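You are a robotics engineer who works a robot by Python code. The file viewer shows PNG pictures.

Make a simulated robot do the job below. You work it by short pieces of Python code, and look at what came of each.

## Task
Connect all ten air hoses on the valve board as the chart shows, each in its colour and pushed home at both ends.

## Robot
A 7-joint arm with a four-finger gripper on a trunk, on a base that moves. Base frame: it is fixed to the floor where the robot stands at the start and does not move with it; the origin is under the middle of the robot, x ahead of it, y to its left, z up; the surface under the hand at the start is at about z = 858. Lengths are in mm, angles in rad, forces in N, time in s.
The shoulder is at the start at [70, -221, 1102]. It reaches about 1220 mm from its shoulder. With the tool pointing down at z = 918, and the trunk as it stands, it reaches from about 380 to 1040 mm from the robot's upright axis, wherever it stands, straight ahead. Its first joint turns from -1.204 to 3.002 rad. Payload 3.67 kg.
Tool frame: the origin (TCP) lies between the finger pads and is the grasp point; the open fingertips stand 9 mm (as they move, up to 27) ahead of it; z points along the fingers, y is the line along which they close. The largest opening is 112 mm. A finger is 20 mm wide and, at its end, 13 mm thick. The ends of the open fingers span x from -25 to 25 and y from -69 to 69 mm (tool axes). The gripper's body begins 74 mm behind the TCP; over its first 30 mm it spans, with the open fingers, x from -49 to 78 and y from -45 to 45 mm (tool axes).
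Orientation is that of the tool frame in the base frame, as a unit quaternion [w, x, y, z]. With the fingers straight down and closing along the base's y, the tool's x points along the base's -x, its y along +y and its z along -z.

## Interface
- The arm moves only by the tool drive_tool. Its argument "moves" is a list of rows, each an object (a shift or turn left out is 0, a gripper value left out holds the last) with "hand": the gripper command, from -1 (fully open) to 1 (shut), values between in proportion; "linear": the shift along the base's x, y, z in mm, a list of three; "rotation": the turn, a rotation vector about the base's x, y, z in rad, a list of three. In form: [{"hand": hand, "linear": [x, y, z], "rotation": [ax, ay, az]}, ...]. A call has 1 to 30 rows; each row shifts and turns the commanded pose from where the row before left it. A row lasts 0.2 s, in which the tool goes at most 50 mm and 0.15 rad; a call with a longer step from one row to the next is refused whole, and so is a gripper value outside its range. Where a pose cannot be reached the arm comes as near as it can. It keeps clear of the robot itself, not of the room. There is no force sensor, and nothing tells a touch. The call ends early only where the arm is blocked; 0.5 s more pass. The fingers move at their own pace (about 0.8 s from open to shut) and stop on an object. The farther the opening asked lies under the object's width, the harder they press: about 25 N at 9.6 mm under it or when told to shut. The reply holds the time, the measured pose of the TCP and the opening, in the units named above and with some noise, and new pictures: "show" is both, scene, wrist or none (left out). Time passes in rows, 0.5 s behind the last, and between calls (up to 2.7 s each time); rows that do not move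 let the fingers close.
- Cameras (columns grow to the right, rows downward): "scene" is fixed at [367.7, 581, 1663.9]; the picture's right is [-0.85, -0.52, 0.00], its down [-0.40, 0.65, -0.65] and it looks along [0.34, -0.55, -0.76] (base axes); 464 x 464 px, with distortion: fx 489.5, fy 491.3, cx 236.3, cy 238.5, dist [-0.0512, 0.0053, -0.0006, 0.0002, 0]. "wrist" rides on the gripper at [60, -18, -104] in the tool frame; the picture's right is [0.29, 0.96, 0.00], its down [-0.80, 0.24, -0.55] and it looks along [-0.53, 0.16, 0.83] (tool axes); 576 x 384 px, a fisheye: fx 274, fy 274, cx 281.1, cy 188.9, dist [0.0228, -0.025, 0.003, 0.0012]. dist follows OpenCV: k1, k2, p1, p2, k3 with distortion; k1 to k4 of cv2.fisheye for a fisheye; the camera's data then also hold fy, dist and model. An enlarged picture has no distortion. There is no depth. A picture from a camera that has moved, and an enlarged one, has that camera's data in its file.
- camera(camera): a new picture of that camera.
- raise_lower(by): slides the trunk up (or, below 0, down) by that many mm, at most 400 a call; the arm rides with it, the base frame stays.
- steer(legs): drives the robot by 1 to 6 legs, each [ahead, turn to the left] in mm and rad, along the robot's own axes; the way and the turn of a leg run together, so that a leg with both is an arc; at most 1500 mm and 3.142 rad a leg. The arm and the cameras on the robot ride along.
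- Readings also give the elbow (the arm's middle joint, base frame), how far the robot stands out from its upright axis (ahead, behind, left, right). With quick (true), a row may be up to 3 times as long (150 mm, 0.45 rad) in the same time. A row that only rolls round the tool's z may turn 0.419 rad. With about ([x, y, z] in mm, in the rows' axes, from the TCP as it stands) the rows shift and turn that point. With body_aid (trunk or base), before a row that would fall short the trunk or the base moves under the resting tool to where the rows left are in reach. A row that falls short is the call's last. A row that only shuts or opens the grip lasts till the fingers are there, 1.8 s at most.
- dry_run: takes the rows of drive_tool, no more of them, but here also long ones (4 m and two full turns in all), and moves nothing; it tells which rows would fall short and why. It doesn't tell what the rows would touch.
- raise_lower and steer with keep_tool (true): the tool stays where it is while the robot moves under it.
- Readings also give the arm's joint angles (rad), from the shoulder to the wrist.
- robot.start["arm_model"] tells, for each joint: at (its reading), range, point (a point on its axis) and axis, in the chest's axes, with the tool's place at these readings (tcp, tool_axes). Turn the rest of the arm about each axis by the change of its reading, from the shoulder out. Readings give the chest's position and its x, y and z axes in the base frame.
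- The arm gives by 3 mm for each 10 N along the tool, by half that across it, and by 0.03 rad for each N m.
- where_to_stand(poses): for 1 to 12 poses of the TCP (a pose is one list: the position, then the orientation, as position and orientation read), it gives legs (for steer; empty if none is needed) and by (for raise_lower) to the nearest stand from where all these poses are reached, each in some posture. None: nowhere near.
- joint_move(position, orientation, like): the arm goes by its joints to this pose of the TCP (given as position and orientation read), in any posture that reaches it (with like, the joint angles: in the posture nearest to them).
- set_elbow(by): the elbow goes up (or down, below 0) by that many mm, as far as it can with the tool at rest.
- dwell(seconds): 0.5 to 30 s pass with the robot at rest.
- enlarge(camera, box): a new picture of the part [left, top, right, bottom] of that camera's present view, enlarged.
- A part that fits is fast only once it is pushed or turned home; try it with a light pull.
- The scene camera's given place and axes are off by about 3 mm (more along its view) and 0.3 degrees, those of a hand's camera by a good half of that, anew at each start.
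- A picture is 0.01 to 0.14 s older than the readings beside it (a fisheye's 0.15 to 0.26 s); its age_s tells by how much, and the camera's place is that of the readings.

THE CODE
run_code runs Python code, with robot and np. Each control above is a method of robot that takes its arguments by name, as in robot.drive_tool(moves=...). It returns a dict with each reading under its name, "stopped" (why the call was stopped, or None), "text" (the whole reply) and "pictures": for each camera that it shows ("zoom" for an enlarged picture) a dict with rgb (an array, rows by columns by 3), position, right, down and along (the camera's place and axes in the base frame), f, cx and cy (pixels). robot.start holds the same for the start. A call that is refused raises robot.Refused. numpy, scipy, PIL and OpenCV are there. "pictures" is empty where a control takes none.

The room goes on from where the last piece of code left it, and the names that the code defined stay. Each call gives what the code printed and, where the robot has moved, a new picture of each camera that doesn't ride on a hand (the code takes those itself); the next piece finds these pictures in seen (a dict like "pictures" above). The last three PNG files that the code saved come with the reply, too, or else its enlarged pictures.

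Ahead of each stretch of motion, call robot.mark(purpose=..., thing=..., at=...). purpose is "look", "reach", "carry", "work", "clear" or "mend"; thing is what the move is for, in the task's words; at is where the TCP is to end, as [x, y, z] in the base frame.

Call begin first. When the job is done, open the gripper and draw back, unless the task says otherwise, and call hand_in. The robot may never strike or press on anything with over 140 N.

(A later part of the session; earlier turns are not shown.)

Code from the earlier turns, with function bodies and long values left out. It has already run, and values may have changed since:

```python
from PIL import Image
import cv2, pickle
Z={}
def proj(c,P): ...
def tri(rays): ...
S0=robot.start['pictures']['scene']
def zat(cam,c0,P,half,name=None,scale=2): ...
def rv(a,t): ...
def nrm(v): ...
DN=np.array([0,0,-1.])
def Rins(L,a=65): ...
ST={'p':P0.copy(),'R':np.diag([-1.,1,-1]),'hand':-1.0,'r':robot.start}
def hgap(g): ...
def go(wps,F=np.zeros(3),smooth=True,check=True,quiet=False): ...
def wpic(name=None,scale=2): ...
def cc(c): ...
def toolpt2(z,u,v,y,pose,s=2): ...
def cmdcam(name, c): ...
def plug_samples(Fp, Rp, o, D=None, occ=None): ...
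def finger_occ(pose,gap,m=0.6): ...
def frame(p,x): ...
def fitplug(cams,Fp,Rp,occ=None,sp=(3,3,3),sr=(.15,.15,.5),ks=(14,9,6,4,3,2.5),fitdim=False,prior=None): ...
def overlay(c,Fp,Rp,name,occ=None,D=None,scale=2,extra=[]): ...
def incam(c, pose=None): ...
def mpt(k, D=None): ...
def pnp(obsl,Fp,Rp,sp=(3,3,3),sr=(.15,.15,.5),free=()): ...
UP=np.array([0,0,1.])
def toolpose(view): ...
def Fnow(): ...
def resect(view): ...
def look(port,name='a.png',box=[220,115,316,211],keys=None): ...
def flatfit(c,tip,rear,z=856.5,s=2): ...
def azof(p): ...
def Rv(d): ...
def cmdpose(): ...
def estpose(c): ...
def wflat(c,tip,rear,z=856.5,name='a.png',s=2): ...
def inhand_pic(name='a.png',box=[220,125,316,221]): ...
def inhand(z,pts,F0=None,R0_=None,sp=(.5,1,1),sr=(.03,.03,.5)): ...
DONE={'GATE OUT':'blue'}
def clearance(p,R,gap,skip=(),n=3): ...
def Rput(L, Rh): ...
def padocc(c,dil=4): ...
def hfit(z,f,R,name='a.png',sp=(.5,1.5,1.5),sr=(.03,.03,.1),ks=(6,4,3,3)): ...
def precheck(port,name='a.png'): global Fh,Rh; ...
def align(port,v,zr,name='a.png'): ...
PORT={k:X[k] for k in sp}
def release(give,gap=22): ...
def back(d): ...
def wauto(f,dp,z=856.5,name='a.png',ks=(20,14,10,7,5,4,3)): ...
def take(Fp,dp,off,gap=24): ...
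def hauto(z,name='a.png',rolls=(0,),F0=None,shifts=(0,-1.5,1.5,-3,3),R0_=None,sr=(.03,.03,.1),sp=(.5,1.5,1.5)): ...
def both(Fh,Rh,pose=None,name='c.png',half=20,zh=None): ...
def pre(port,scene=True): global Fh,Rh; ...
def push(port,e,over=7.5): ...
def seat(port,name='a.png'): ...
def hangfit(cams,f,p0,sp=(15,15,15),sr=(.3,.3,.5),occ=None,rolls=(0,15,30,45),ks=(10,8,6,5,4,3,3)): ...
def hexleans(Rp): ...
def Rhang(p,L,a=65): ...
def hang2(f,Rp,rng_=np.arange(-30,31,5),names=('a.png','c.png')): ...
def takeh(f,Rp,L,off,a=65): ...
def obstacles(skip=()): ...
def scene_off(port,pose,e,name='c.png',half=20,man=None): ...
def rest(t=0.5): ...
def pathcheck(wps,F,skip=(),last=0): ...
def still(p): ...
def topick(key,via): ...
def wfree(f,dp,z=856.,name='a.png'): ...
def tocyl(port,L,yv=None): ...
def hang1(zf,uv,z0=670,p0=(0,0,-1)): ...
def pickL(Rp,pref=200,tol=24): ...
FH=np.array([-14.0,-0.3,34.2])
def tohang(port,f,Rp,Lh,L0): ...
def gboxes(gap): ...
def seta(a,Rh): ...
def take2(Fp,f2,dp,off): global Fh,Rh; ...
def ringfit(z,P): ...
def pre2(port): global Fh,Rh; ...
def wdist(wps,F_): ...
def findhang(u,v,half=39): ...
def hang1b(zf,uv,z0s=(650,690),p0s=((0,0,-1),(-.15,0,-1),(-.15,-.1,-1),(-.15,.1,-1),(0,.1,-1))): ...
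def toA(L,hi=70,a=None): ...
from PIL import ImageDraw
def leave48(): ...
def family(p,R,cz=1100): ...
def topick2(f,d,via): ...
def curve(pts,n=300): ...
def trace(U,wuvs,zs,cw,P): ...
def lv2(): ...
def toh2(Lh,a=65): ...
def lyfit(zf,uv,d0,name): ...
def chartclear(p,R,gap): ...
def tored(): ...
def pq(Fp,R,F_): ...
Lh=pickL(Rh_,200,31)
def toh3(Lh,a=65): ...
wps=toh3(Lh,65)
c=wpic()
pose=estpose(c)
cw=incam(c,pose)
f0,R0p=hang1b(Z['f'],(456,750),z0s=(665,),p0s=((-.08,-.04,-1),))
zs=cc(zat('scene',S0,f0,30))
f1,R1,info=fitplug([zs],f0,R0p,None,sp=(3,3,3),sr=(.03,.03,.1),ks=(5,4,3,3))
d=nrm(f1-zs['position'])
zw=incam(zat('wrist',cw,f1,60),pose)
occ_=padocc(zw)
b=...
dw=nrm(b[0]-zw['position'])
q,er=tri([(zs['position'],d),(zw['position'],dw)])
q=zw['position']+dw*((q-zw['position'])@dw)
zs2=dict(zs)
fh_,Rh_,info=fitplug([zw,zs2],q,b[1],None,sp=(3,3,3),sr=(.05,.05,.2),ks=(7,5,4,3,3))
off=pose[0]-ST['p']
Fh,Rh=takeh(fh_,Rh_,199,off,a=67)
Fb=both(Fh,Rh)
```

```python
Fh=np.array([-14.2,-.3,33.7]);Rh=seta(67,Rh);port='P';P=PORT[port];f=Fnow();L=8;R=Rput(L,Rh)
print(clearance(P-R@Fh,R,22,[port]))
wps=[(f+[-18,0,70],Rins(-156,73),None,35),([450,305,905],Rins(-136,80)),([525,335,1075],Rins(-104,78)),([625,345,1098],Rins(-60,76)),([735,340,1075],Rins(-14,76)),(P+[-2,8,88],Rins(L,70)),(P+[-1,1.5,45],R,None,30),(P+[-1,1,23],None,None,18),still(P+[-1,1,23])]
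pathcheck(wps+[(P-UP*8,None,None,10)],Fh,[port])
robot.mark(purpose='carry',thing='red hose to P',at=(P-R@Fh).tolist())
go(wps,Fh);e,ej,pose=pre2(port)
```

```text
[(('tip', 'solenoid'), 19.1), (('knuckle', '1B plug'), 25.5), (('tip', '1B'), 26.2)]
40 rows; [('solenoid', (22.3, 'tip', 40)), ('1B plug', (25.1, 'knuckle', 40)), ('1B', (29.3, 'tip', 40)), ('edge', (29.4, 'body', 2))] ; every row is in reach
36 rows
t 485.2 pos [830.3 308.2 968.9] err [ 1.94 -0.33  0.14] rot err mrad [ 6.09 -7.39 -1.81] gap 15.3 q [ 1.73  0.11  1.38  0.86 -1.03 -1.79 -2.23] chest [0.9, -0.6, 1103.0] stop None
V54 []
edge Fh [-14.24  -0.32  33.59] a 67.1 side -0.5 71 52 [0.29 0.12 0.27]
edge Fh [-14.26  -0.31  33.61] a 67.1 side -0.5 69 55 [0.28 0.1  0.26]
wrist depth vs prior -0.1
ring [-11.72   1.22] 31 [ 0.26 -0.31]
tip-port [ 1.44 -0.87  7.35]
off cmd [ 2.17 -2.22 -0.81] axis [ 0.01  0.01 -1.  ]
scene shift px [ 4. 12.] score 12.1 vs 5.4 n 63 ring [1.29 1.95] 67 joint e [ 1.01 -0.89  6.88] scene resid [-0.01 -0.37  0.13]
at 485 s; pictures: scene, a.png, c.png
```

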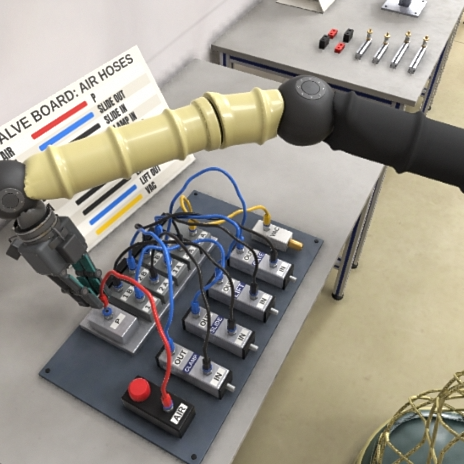

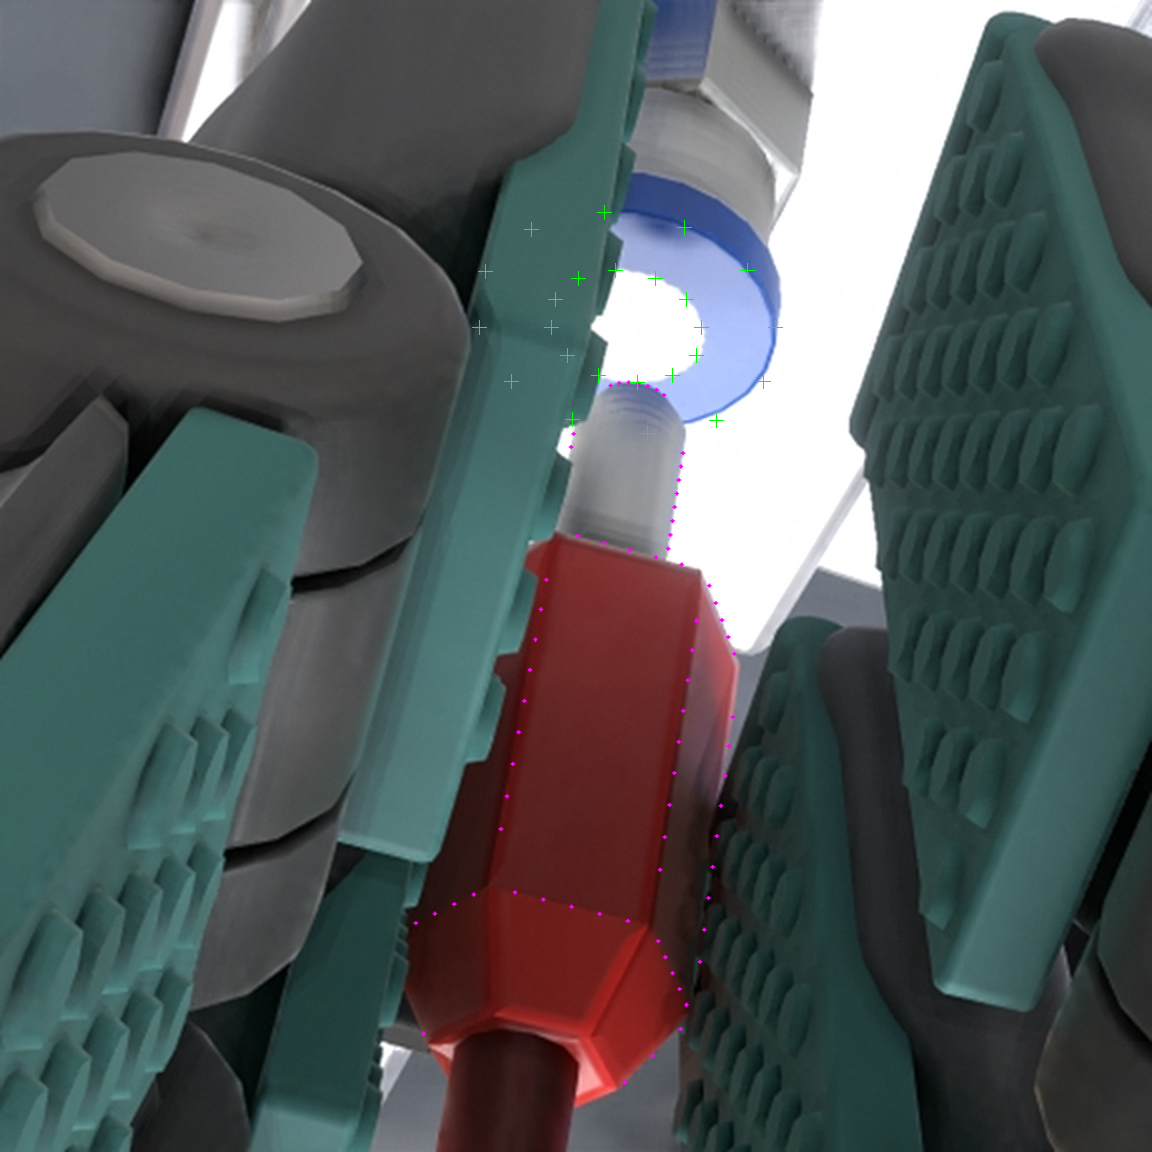

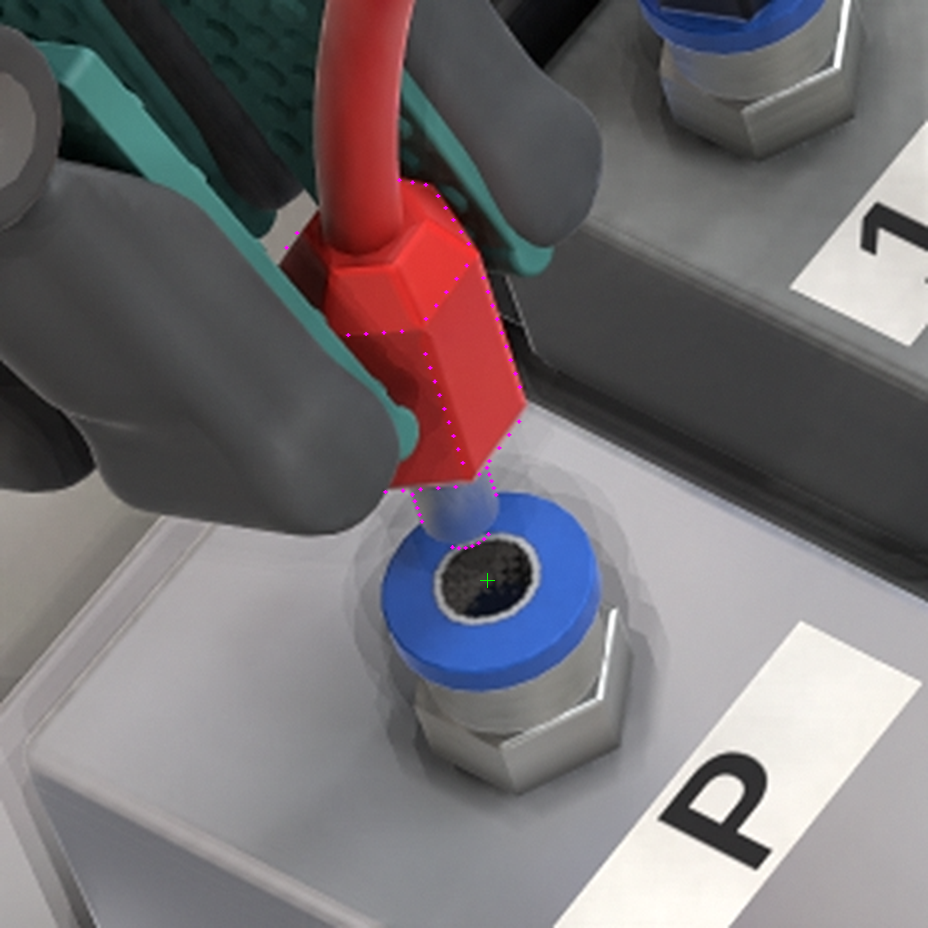

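```python
ej=(e+2*ej)/3
Fh=Fh+pose[1].T@(ej-e); push(port,ej); give=seat(port)
```

```text
11 rows
t 487.5 pos [828.2 310.  947.1] err [1.   0.58 7.59] rot err mrad [ 3.72 -1.66 -1.49] gap 15.3 q [ 1.71  0.11  1.38  0.86 -1.04 -1.78 -2.24] chest [0.1, -1.3, 1097.5] stop None
edge Fh [-13.92  -0.48  33.6 ] a 66.0 side -0.7 66 52 [0.29 0.11 0.26]
give [ 1.48 -0.75  5.9 ] port in tool [-13.92   1.14  33.15] gap by ray -0.42 Fh [-14.41  -0.33  34.03] true [-13.93  -0.48  33.61]
at 488 s; pictures: scene, a.png
```

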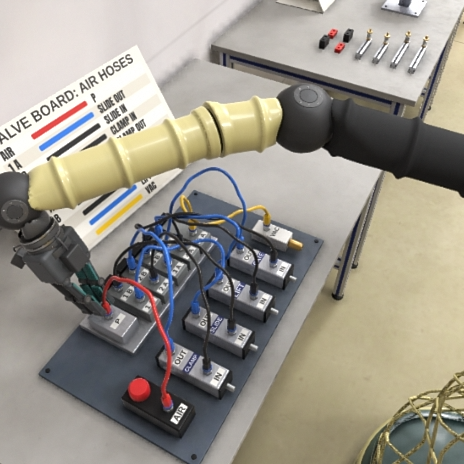

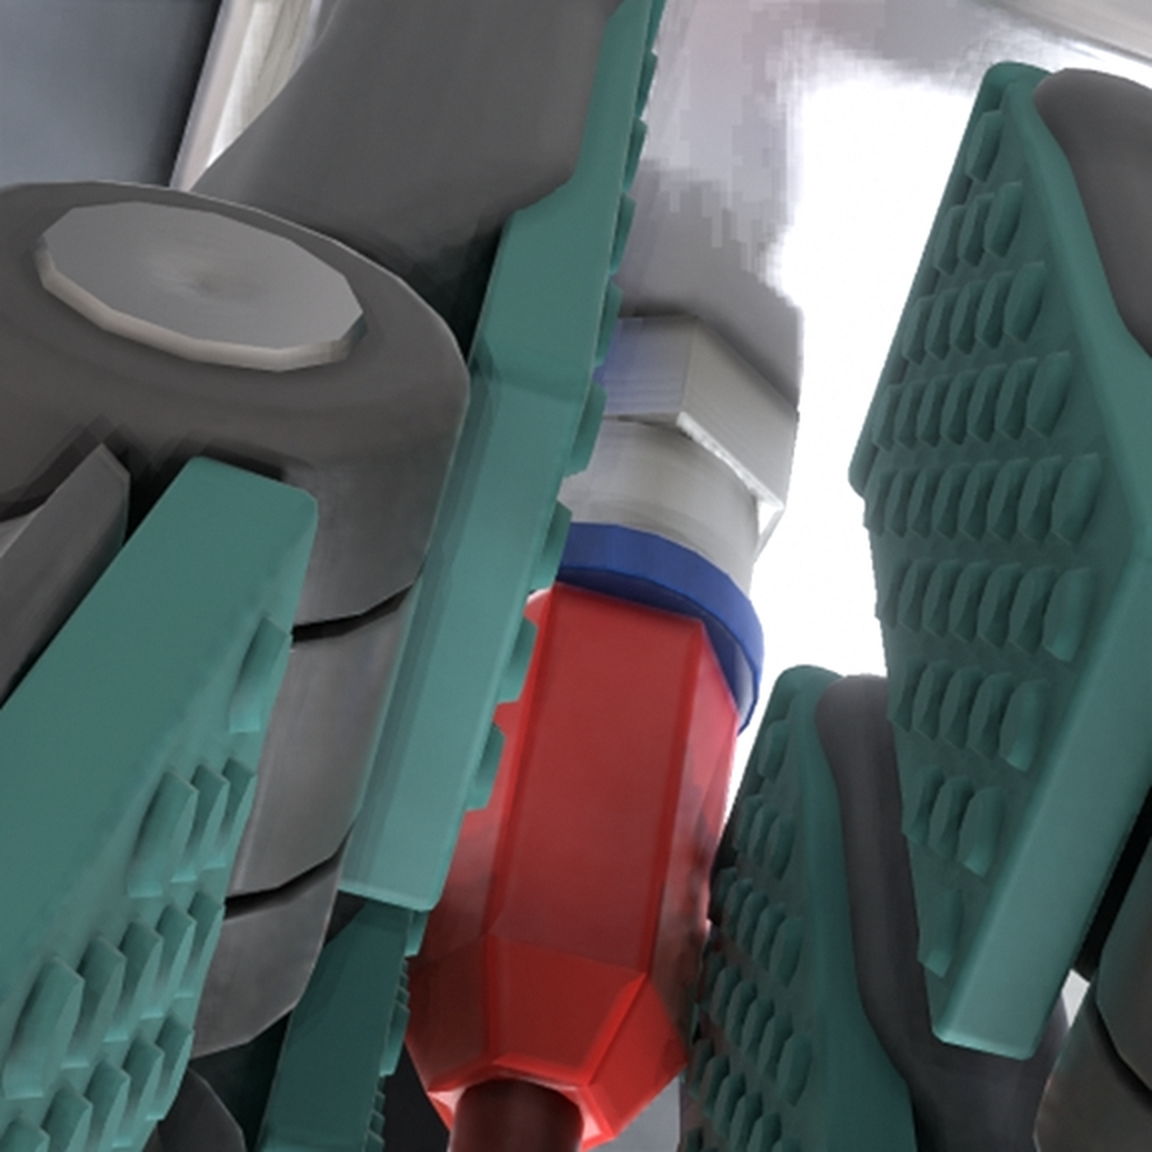

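```python
DONE['P']='red'
def plugsheet(keys,name,half=10,cols=4,S=290):
    rows=(len(keys)+cols-1)//cols;sheet=Image.new('RGB',(cols*S,rows*S));out={}
    for i,k in enumerate(keys):
        z=cc(zat('scene',S0,PORT[k]+UP*6,half));out[k]=z;im=Image.fromarray(z['rgb']).resize((S,S),Image.LANCZOS);ImageDraw.Draw(im).text((5,5),k,fill=(255,0,255));sheet.paste(im,(i%cols*S,i//cols*S))
    sheet.save(name);return out
ZA=plugsheet(['1A','1B','2A','2B','3A','3B','4A','4B','5A','P'],'a.png')
ZA.update(plugsheet(['SLIDE OUT','SLIDE IN','CLAMP OUT','CLAMP IN','GATE OUT','GATE IN','LIFT OUT','LIFT IN','VAC','AIR'],'b.png'))
```

```text
at 488 s; pictures: a.png, b.png
```

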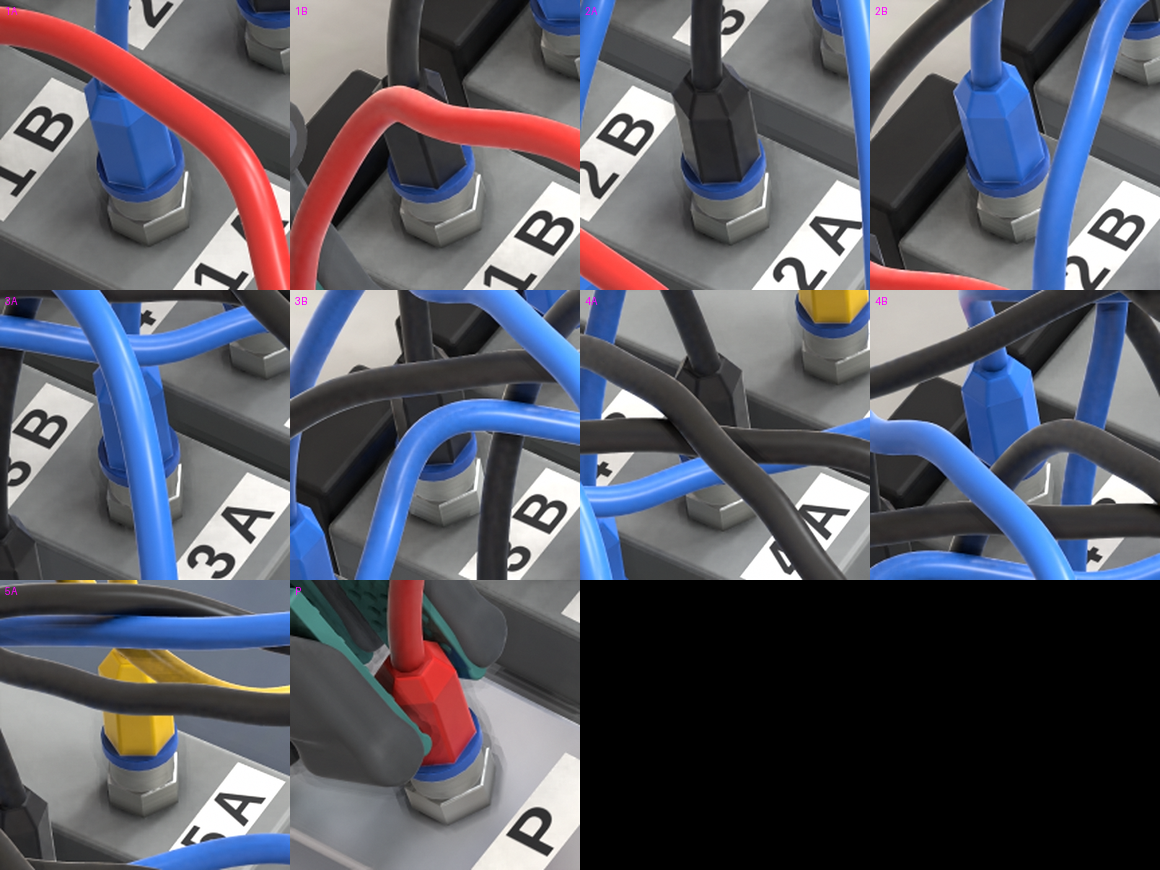

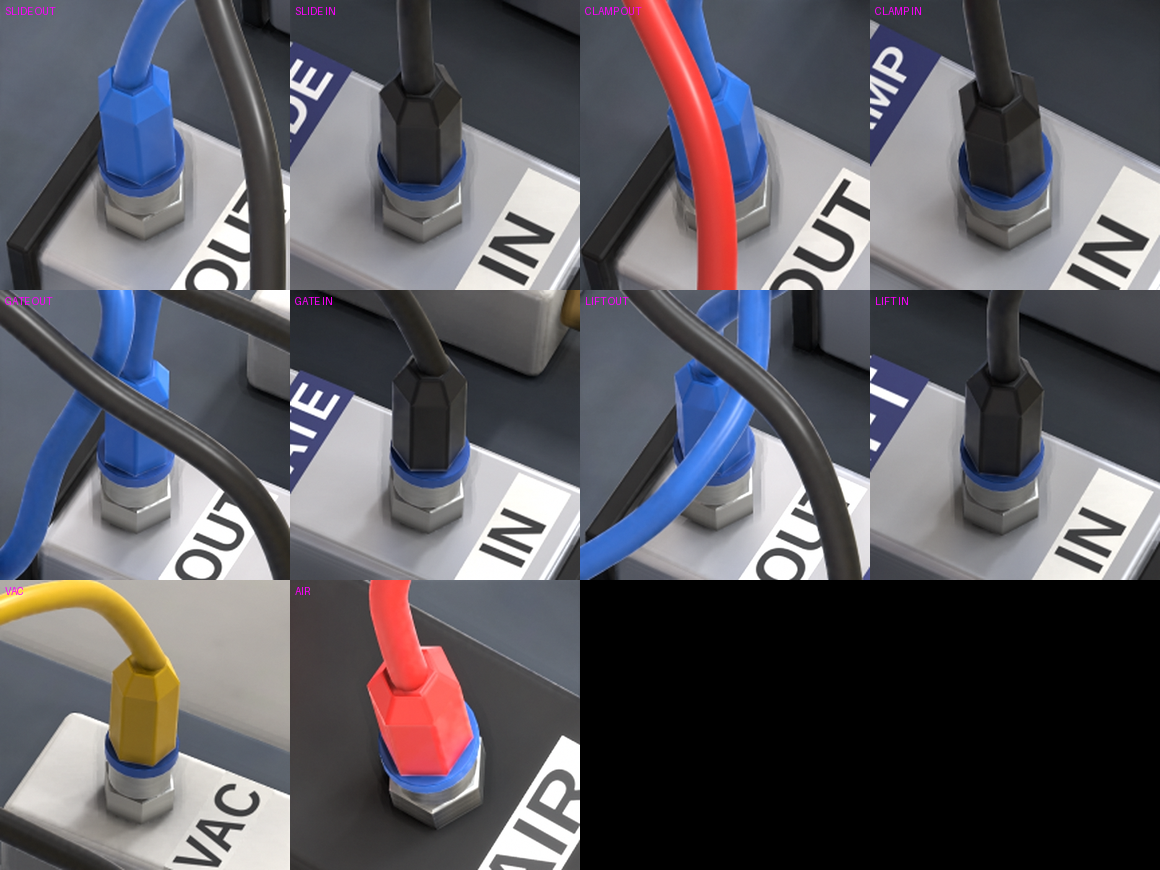

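```python
def height(k,z):
    im=cv2.GaussianBlur(np.sqrt(z['rgb'].astype(np.float32)+4)*16,(0,0),1.0)
    g=lambda q:cv2.remap(im,q[None,:,0].astype(np.float32),q[None,:,1].astype(np.float32),cv2.INTER_CUBIC)[0]
    best=(0,)
    for ro in range(0,60,4):
        Rw=frame(DN,[0,1,0.])@rv([0,0,1],np.radians(ro))
        Pp,T,K,keep=plug_samples(PORT[k],Rw,z['position'],None,None);keep=keep&(Pp[:,2]>PORT[k][2]-.1);Pp,T=Pp[keep],T[keep]
        for h in np.arange(-2,6.1,.25):
            uv=proj(z,Pp+UP*h);t=proj(z,Pp+UP*h+T*.1)-uv;t/=np.linalg.norm(t,axis=1)[:,None];n=np.c_[-t[:,1],t[:,0]]
            s=np.minimum(np.linalg.norm(g(uv+n*1.2)-g(uv-n*1.2),axis=1),12).mean()
            if s>best[0]: best=(s,h,ro,Rw)
    return best
sheet=Image.new('RGB',(5*240,4*240))
for i,(k,z) in enumerate(ZA.items()):
    b=height(k,z);print(k,DONE[k],'h',b[1],'score',round(float(b[0]),1))
    overlay(z,PORT[k]+UP*0,b[3],'t.png');sheet.paste(Image.open('t.png').resize((240,240),Image.LANCZOS),(i%5*240,i//5*240))
    if k in('4A','4B'): Image.open('t.png').save('b.png' if k=='4A' else 'c.png')
import os;os.remove('t.png');sheet.save('a.png')
```

```text
1A blue h -0.25 score 9.9
1B black h -0.5 score 9.6
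2A black h -1.0 score 8.9
2B blue h -0.5 score 10.1
3A blue h 0.0 score 9.7
3B black h -1.0 score 7.0
4A black h -0.5 score 7.4
4B blue h -1.0 score 9.3
5A yellow h -0.5 score 8.3
P red h -0.75 score 8.0
SLIDE OUT blue h -0.75 score 10.7
SLIDE IN black h -0.25 score 10.2
CLAMP OUT blue h -1.25 score 8.5
CLAMP IN black h -0.25 score 10.9
GATE OUT blue h -0.75 score 9.0
GATE IN black h -2.0 score 6.9
LIFT OUT blue h -1.75 score 9.1
LIFT IN black h -0.75 score 10.6
VAC yellow h -1.0 score 11.5
AIR red h -1.0 score 10.1
at 488 s; pictures: b.png, c.png, a.png
```

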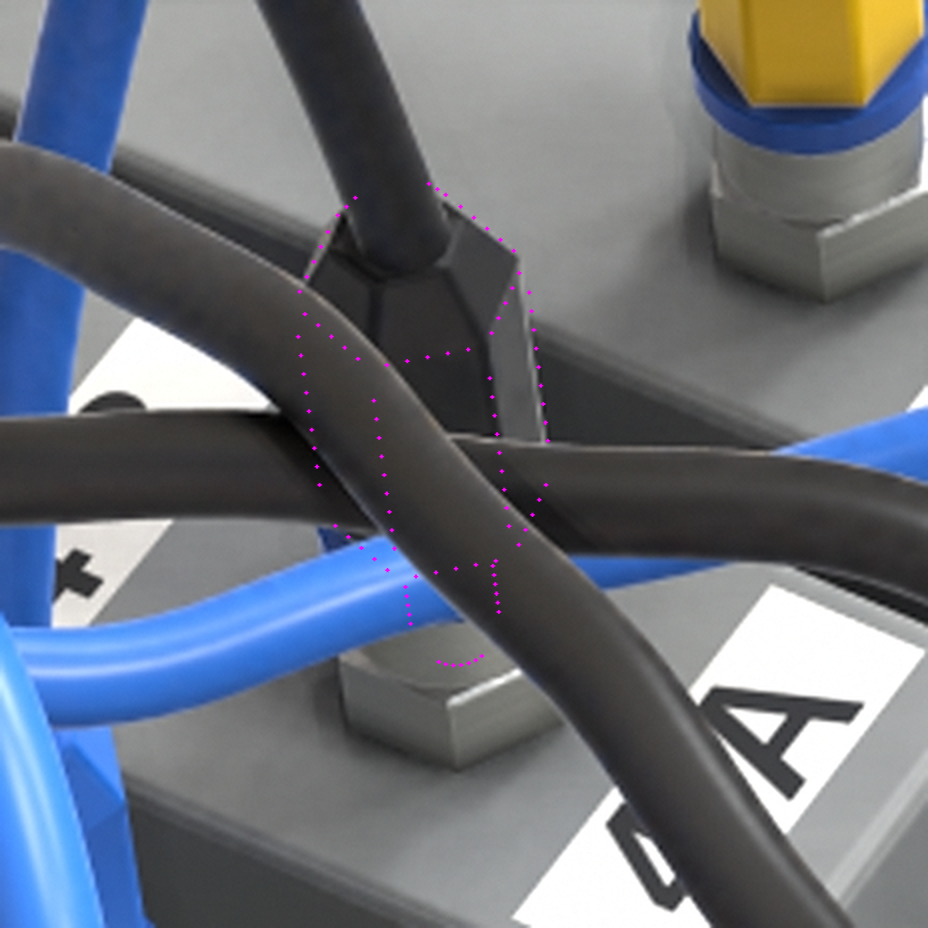

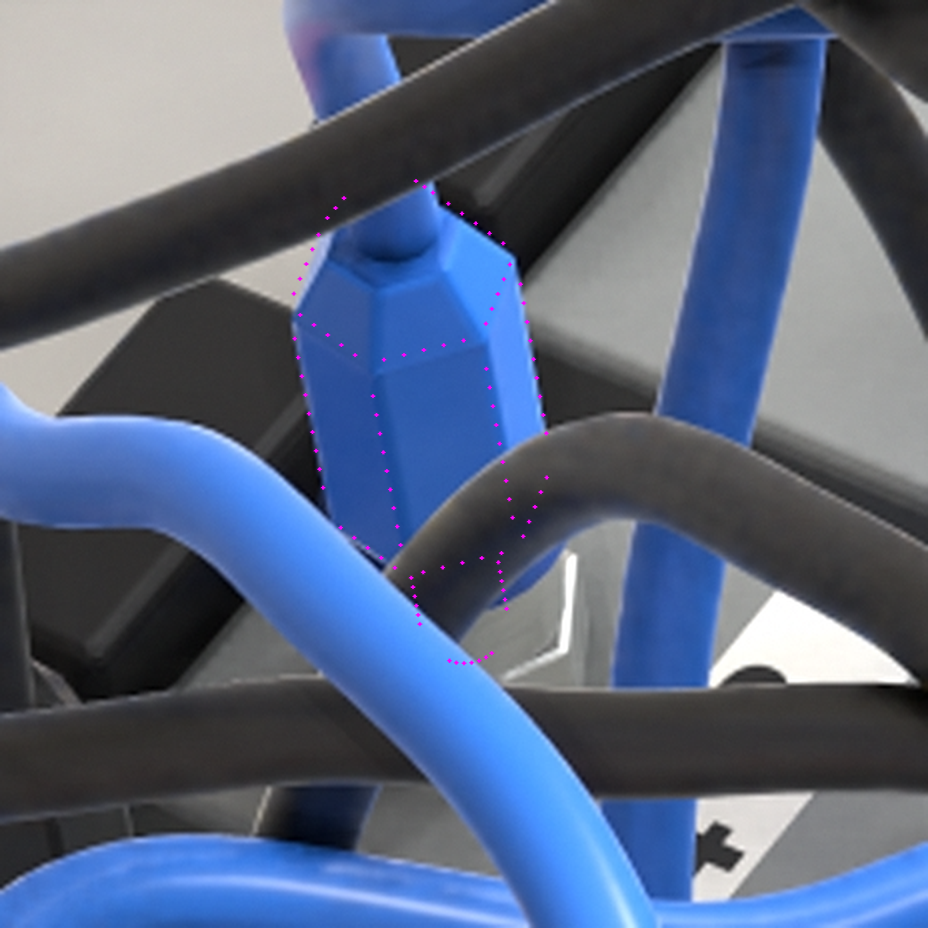

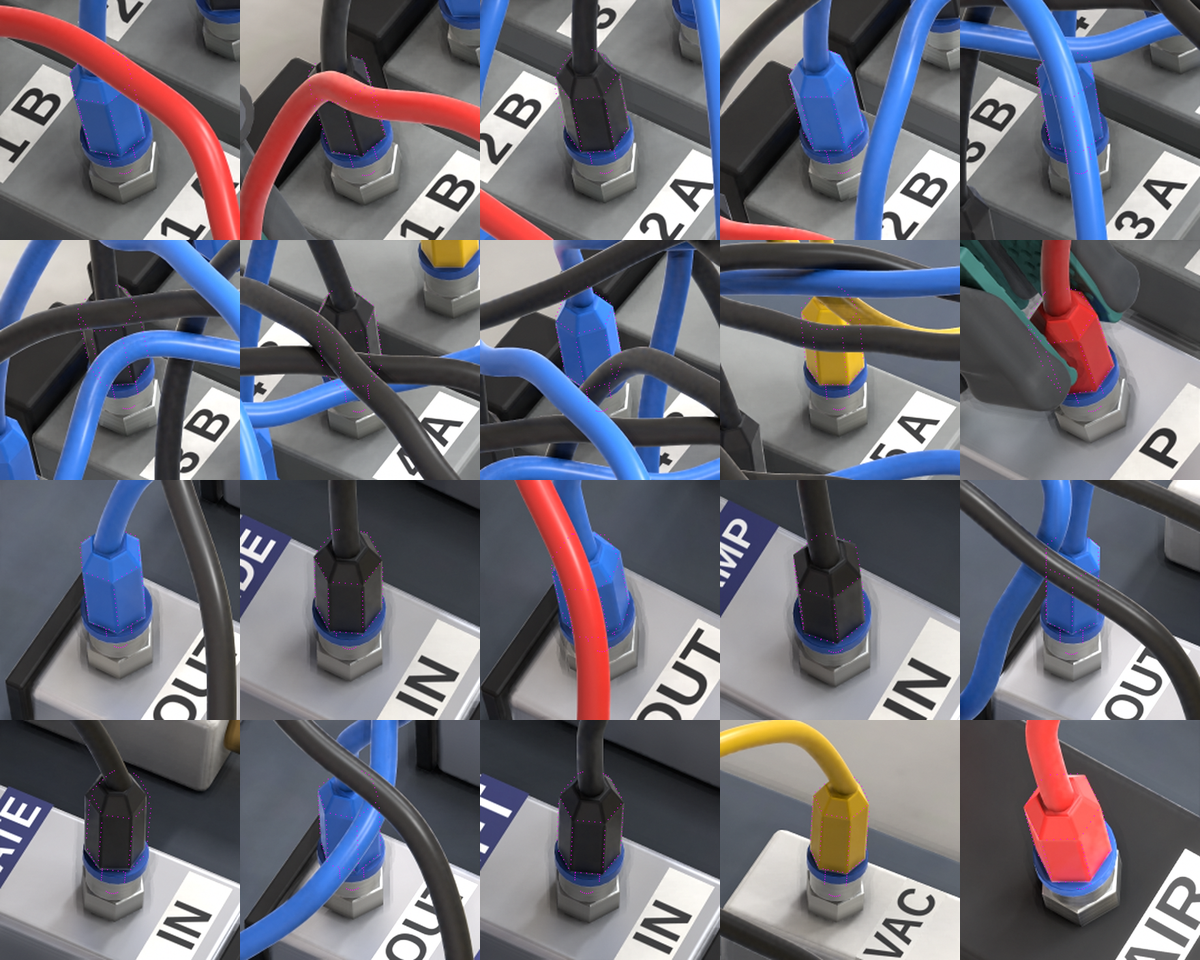

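```python
robot.mark(purpose='clear',thing='red hose at P',at=[835,312,1185])
release(7,24)
go([(back(45),None,None,22),([842,312,1040],Rins(8,78),hgap(50)),([822,312,1150],Rins(8,88),-1)],Fh)
rest(1.0)
ZA=plugsheet(['P','AIR','1A','1B','2A','2B','CLAMP OUT','SLIDE OUT'],'a.png')
Z['m']=zat('scene',S0,np.array([720,170,930.]),135,'b.png');Z['ch']=zat('scene',S0,np.array([1045,60,980.]),115,'c.png')
print(ST['r']['finger_gap'])
```

```text
t 488.5 pos [828.4 309.1 945.3] err [ 1.2  -0.32  0.29] rot err mrad [ 3.72 -1.66 -1.49] gap 23.7 q [ 1.71  0.12  1.38  0.87 -1.03 -1.77 -2.23] chest [0.6, 0.0, 1096.4] stop None
10 rows
t 491.0 pos [ 839.7  312.1 1185.1] err [ 2.21 -1.74  1.59] rot err mrad [ 4.73 -4.49 -1.5 ] gap 112.0 q [ 2.01  0.12  1.39  0.92 -1.12 -1.75 -2.2 ] chest [0.8, -0.2, 1096.8] stop None
112.0
at 492 s; pictures: scene, a.png, b.png, c.png
```

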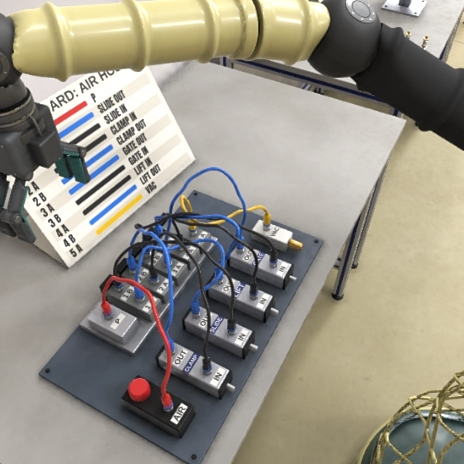

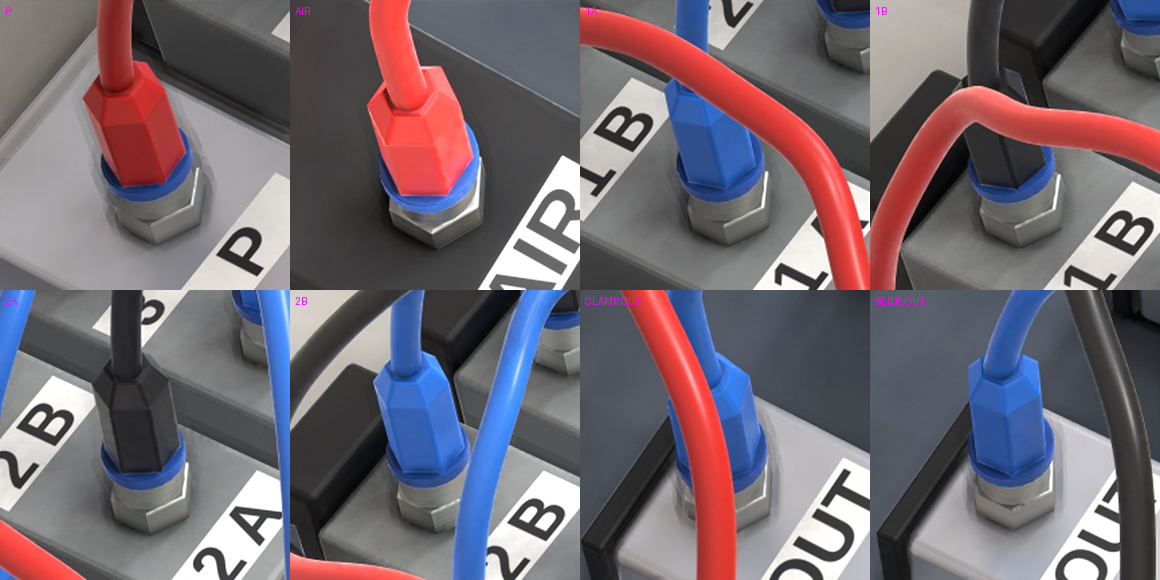

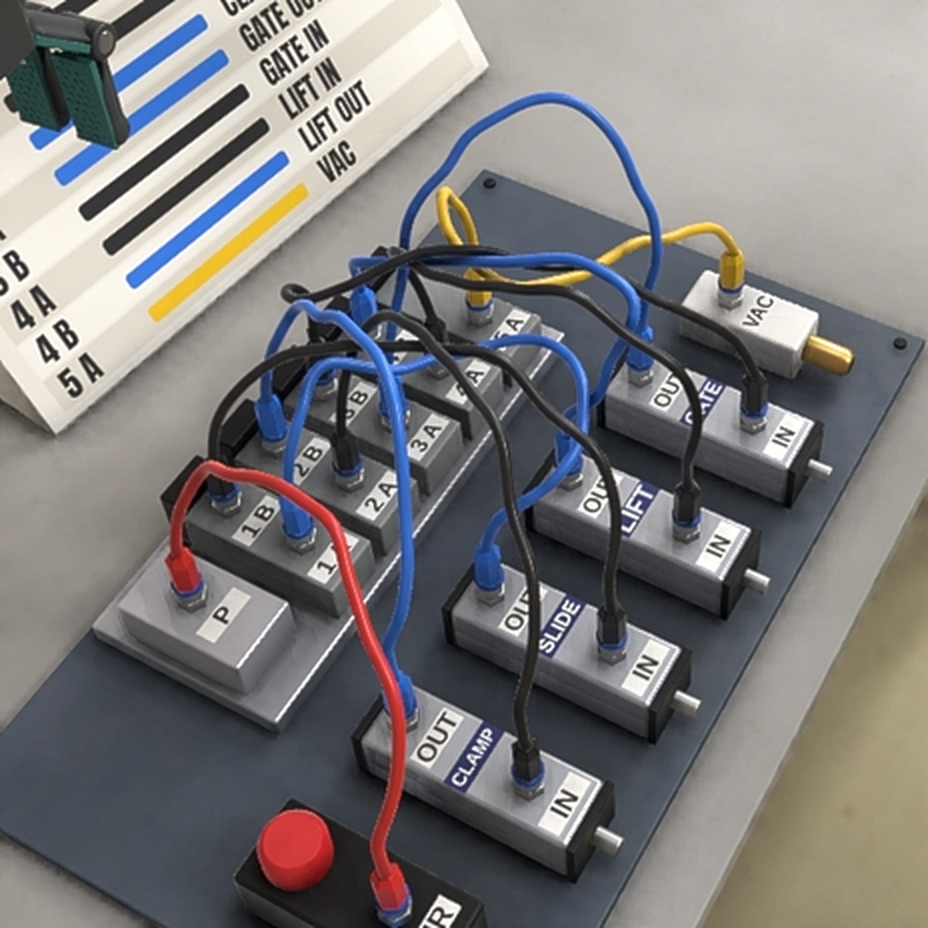

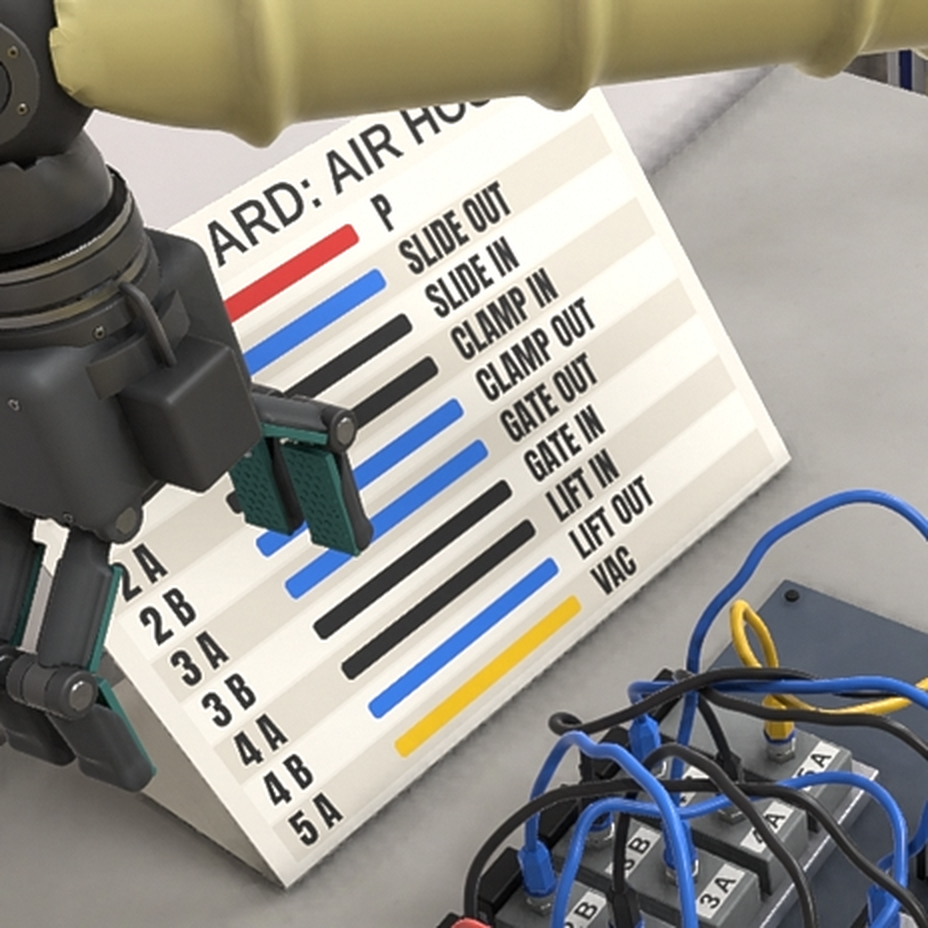

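Request:
hand_in()

```text
Handed in.
```

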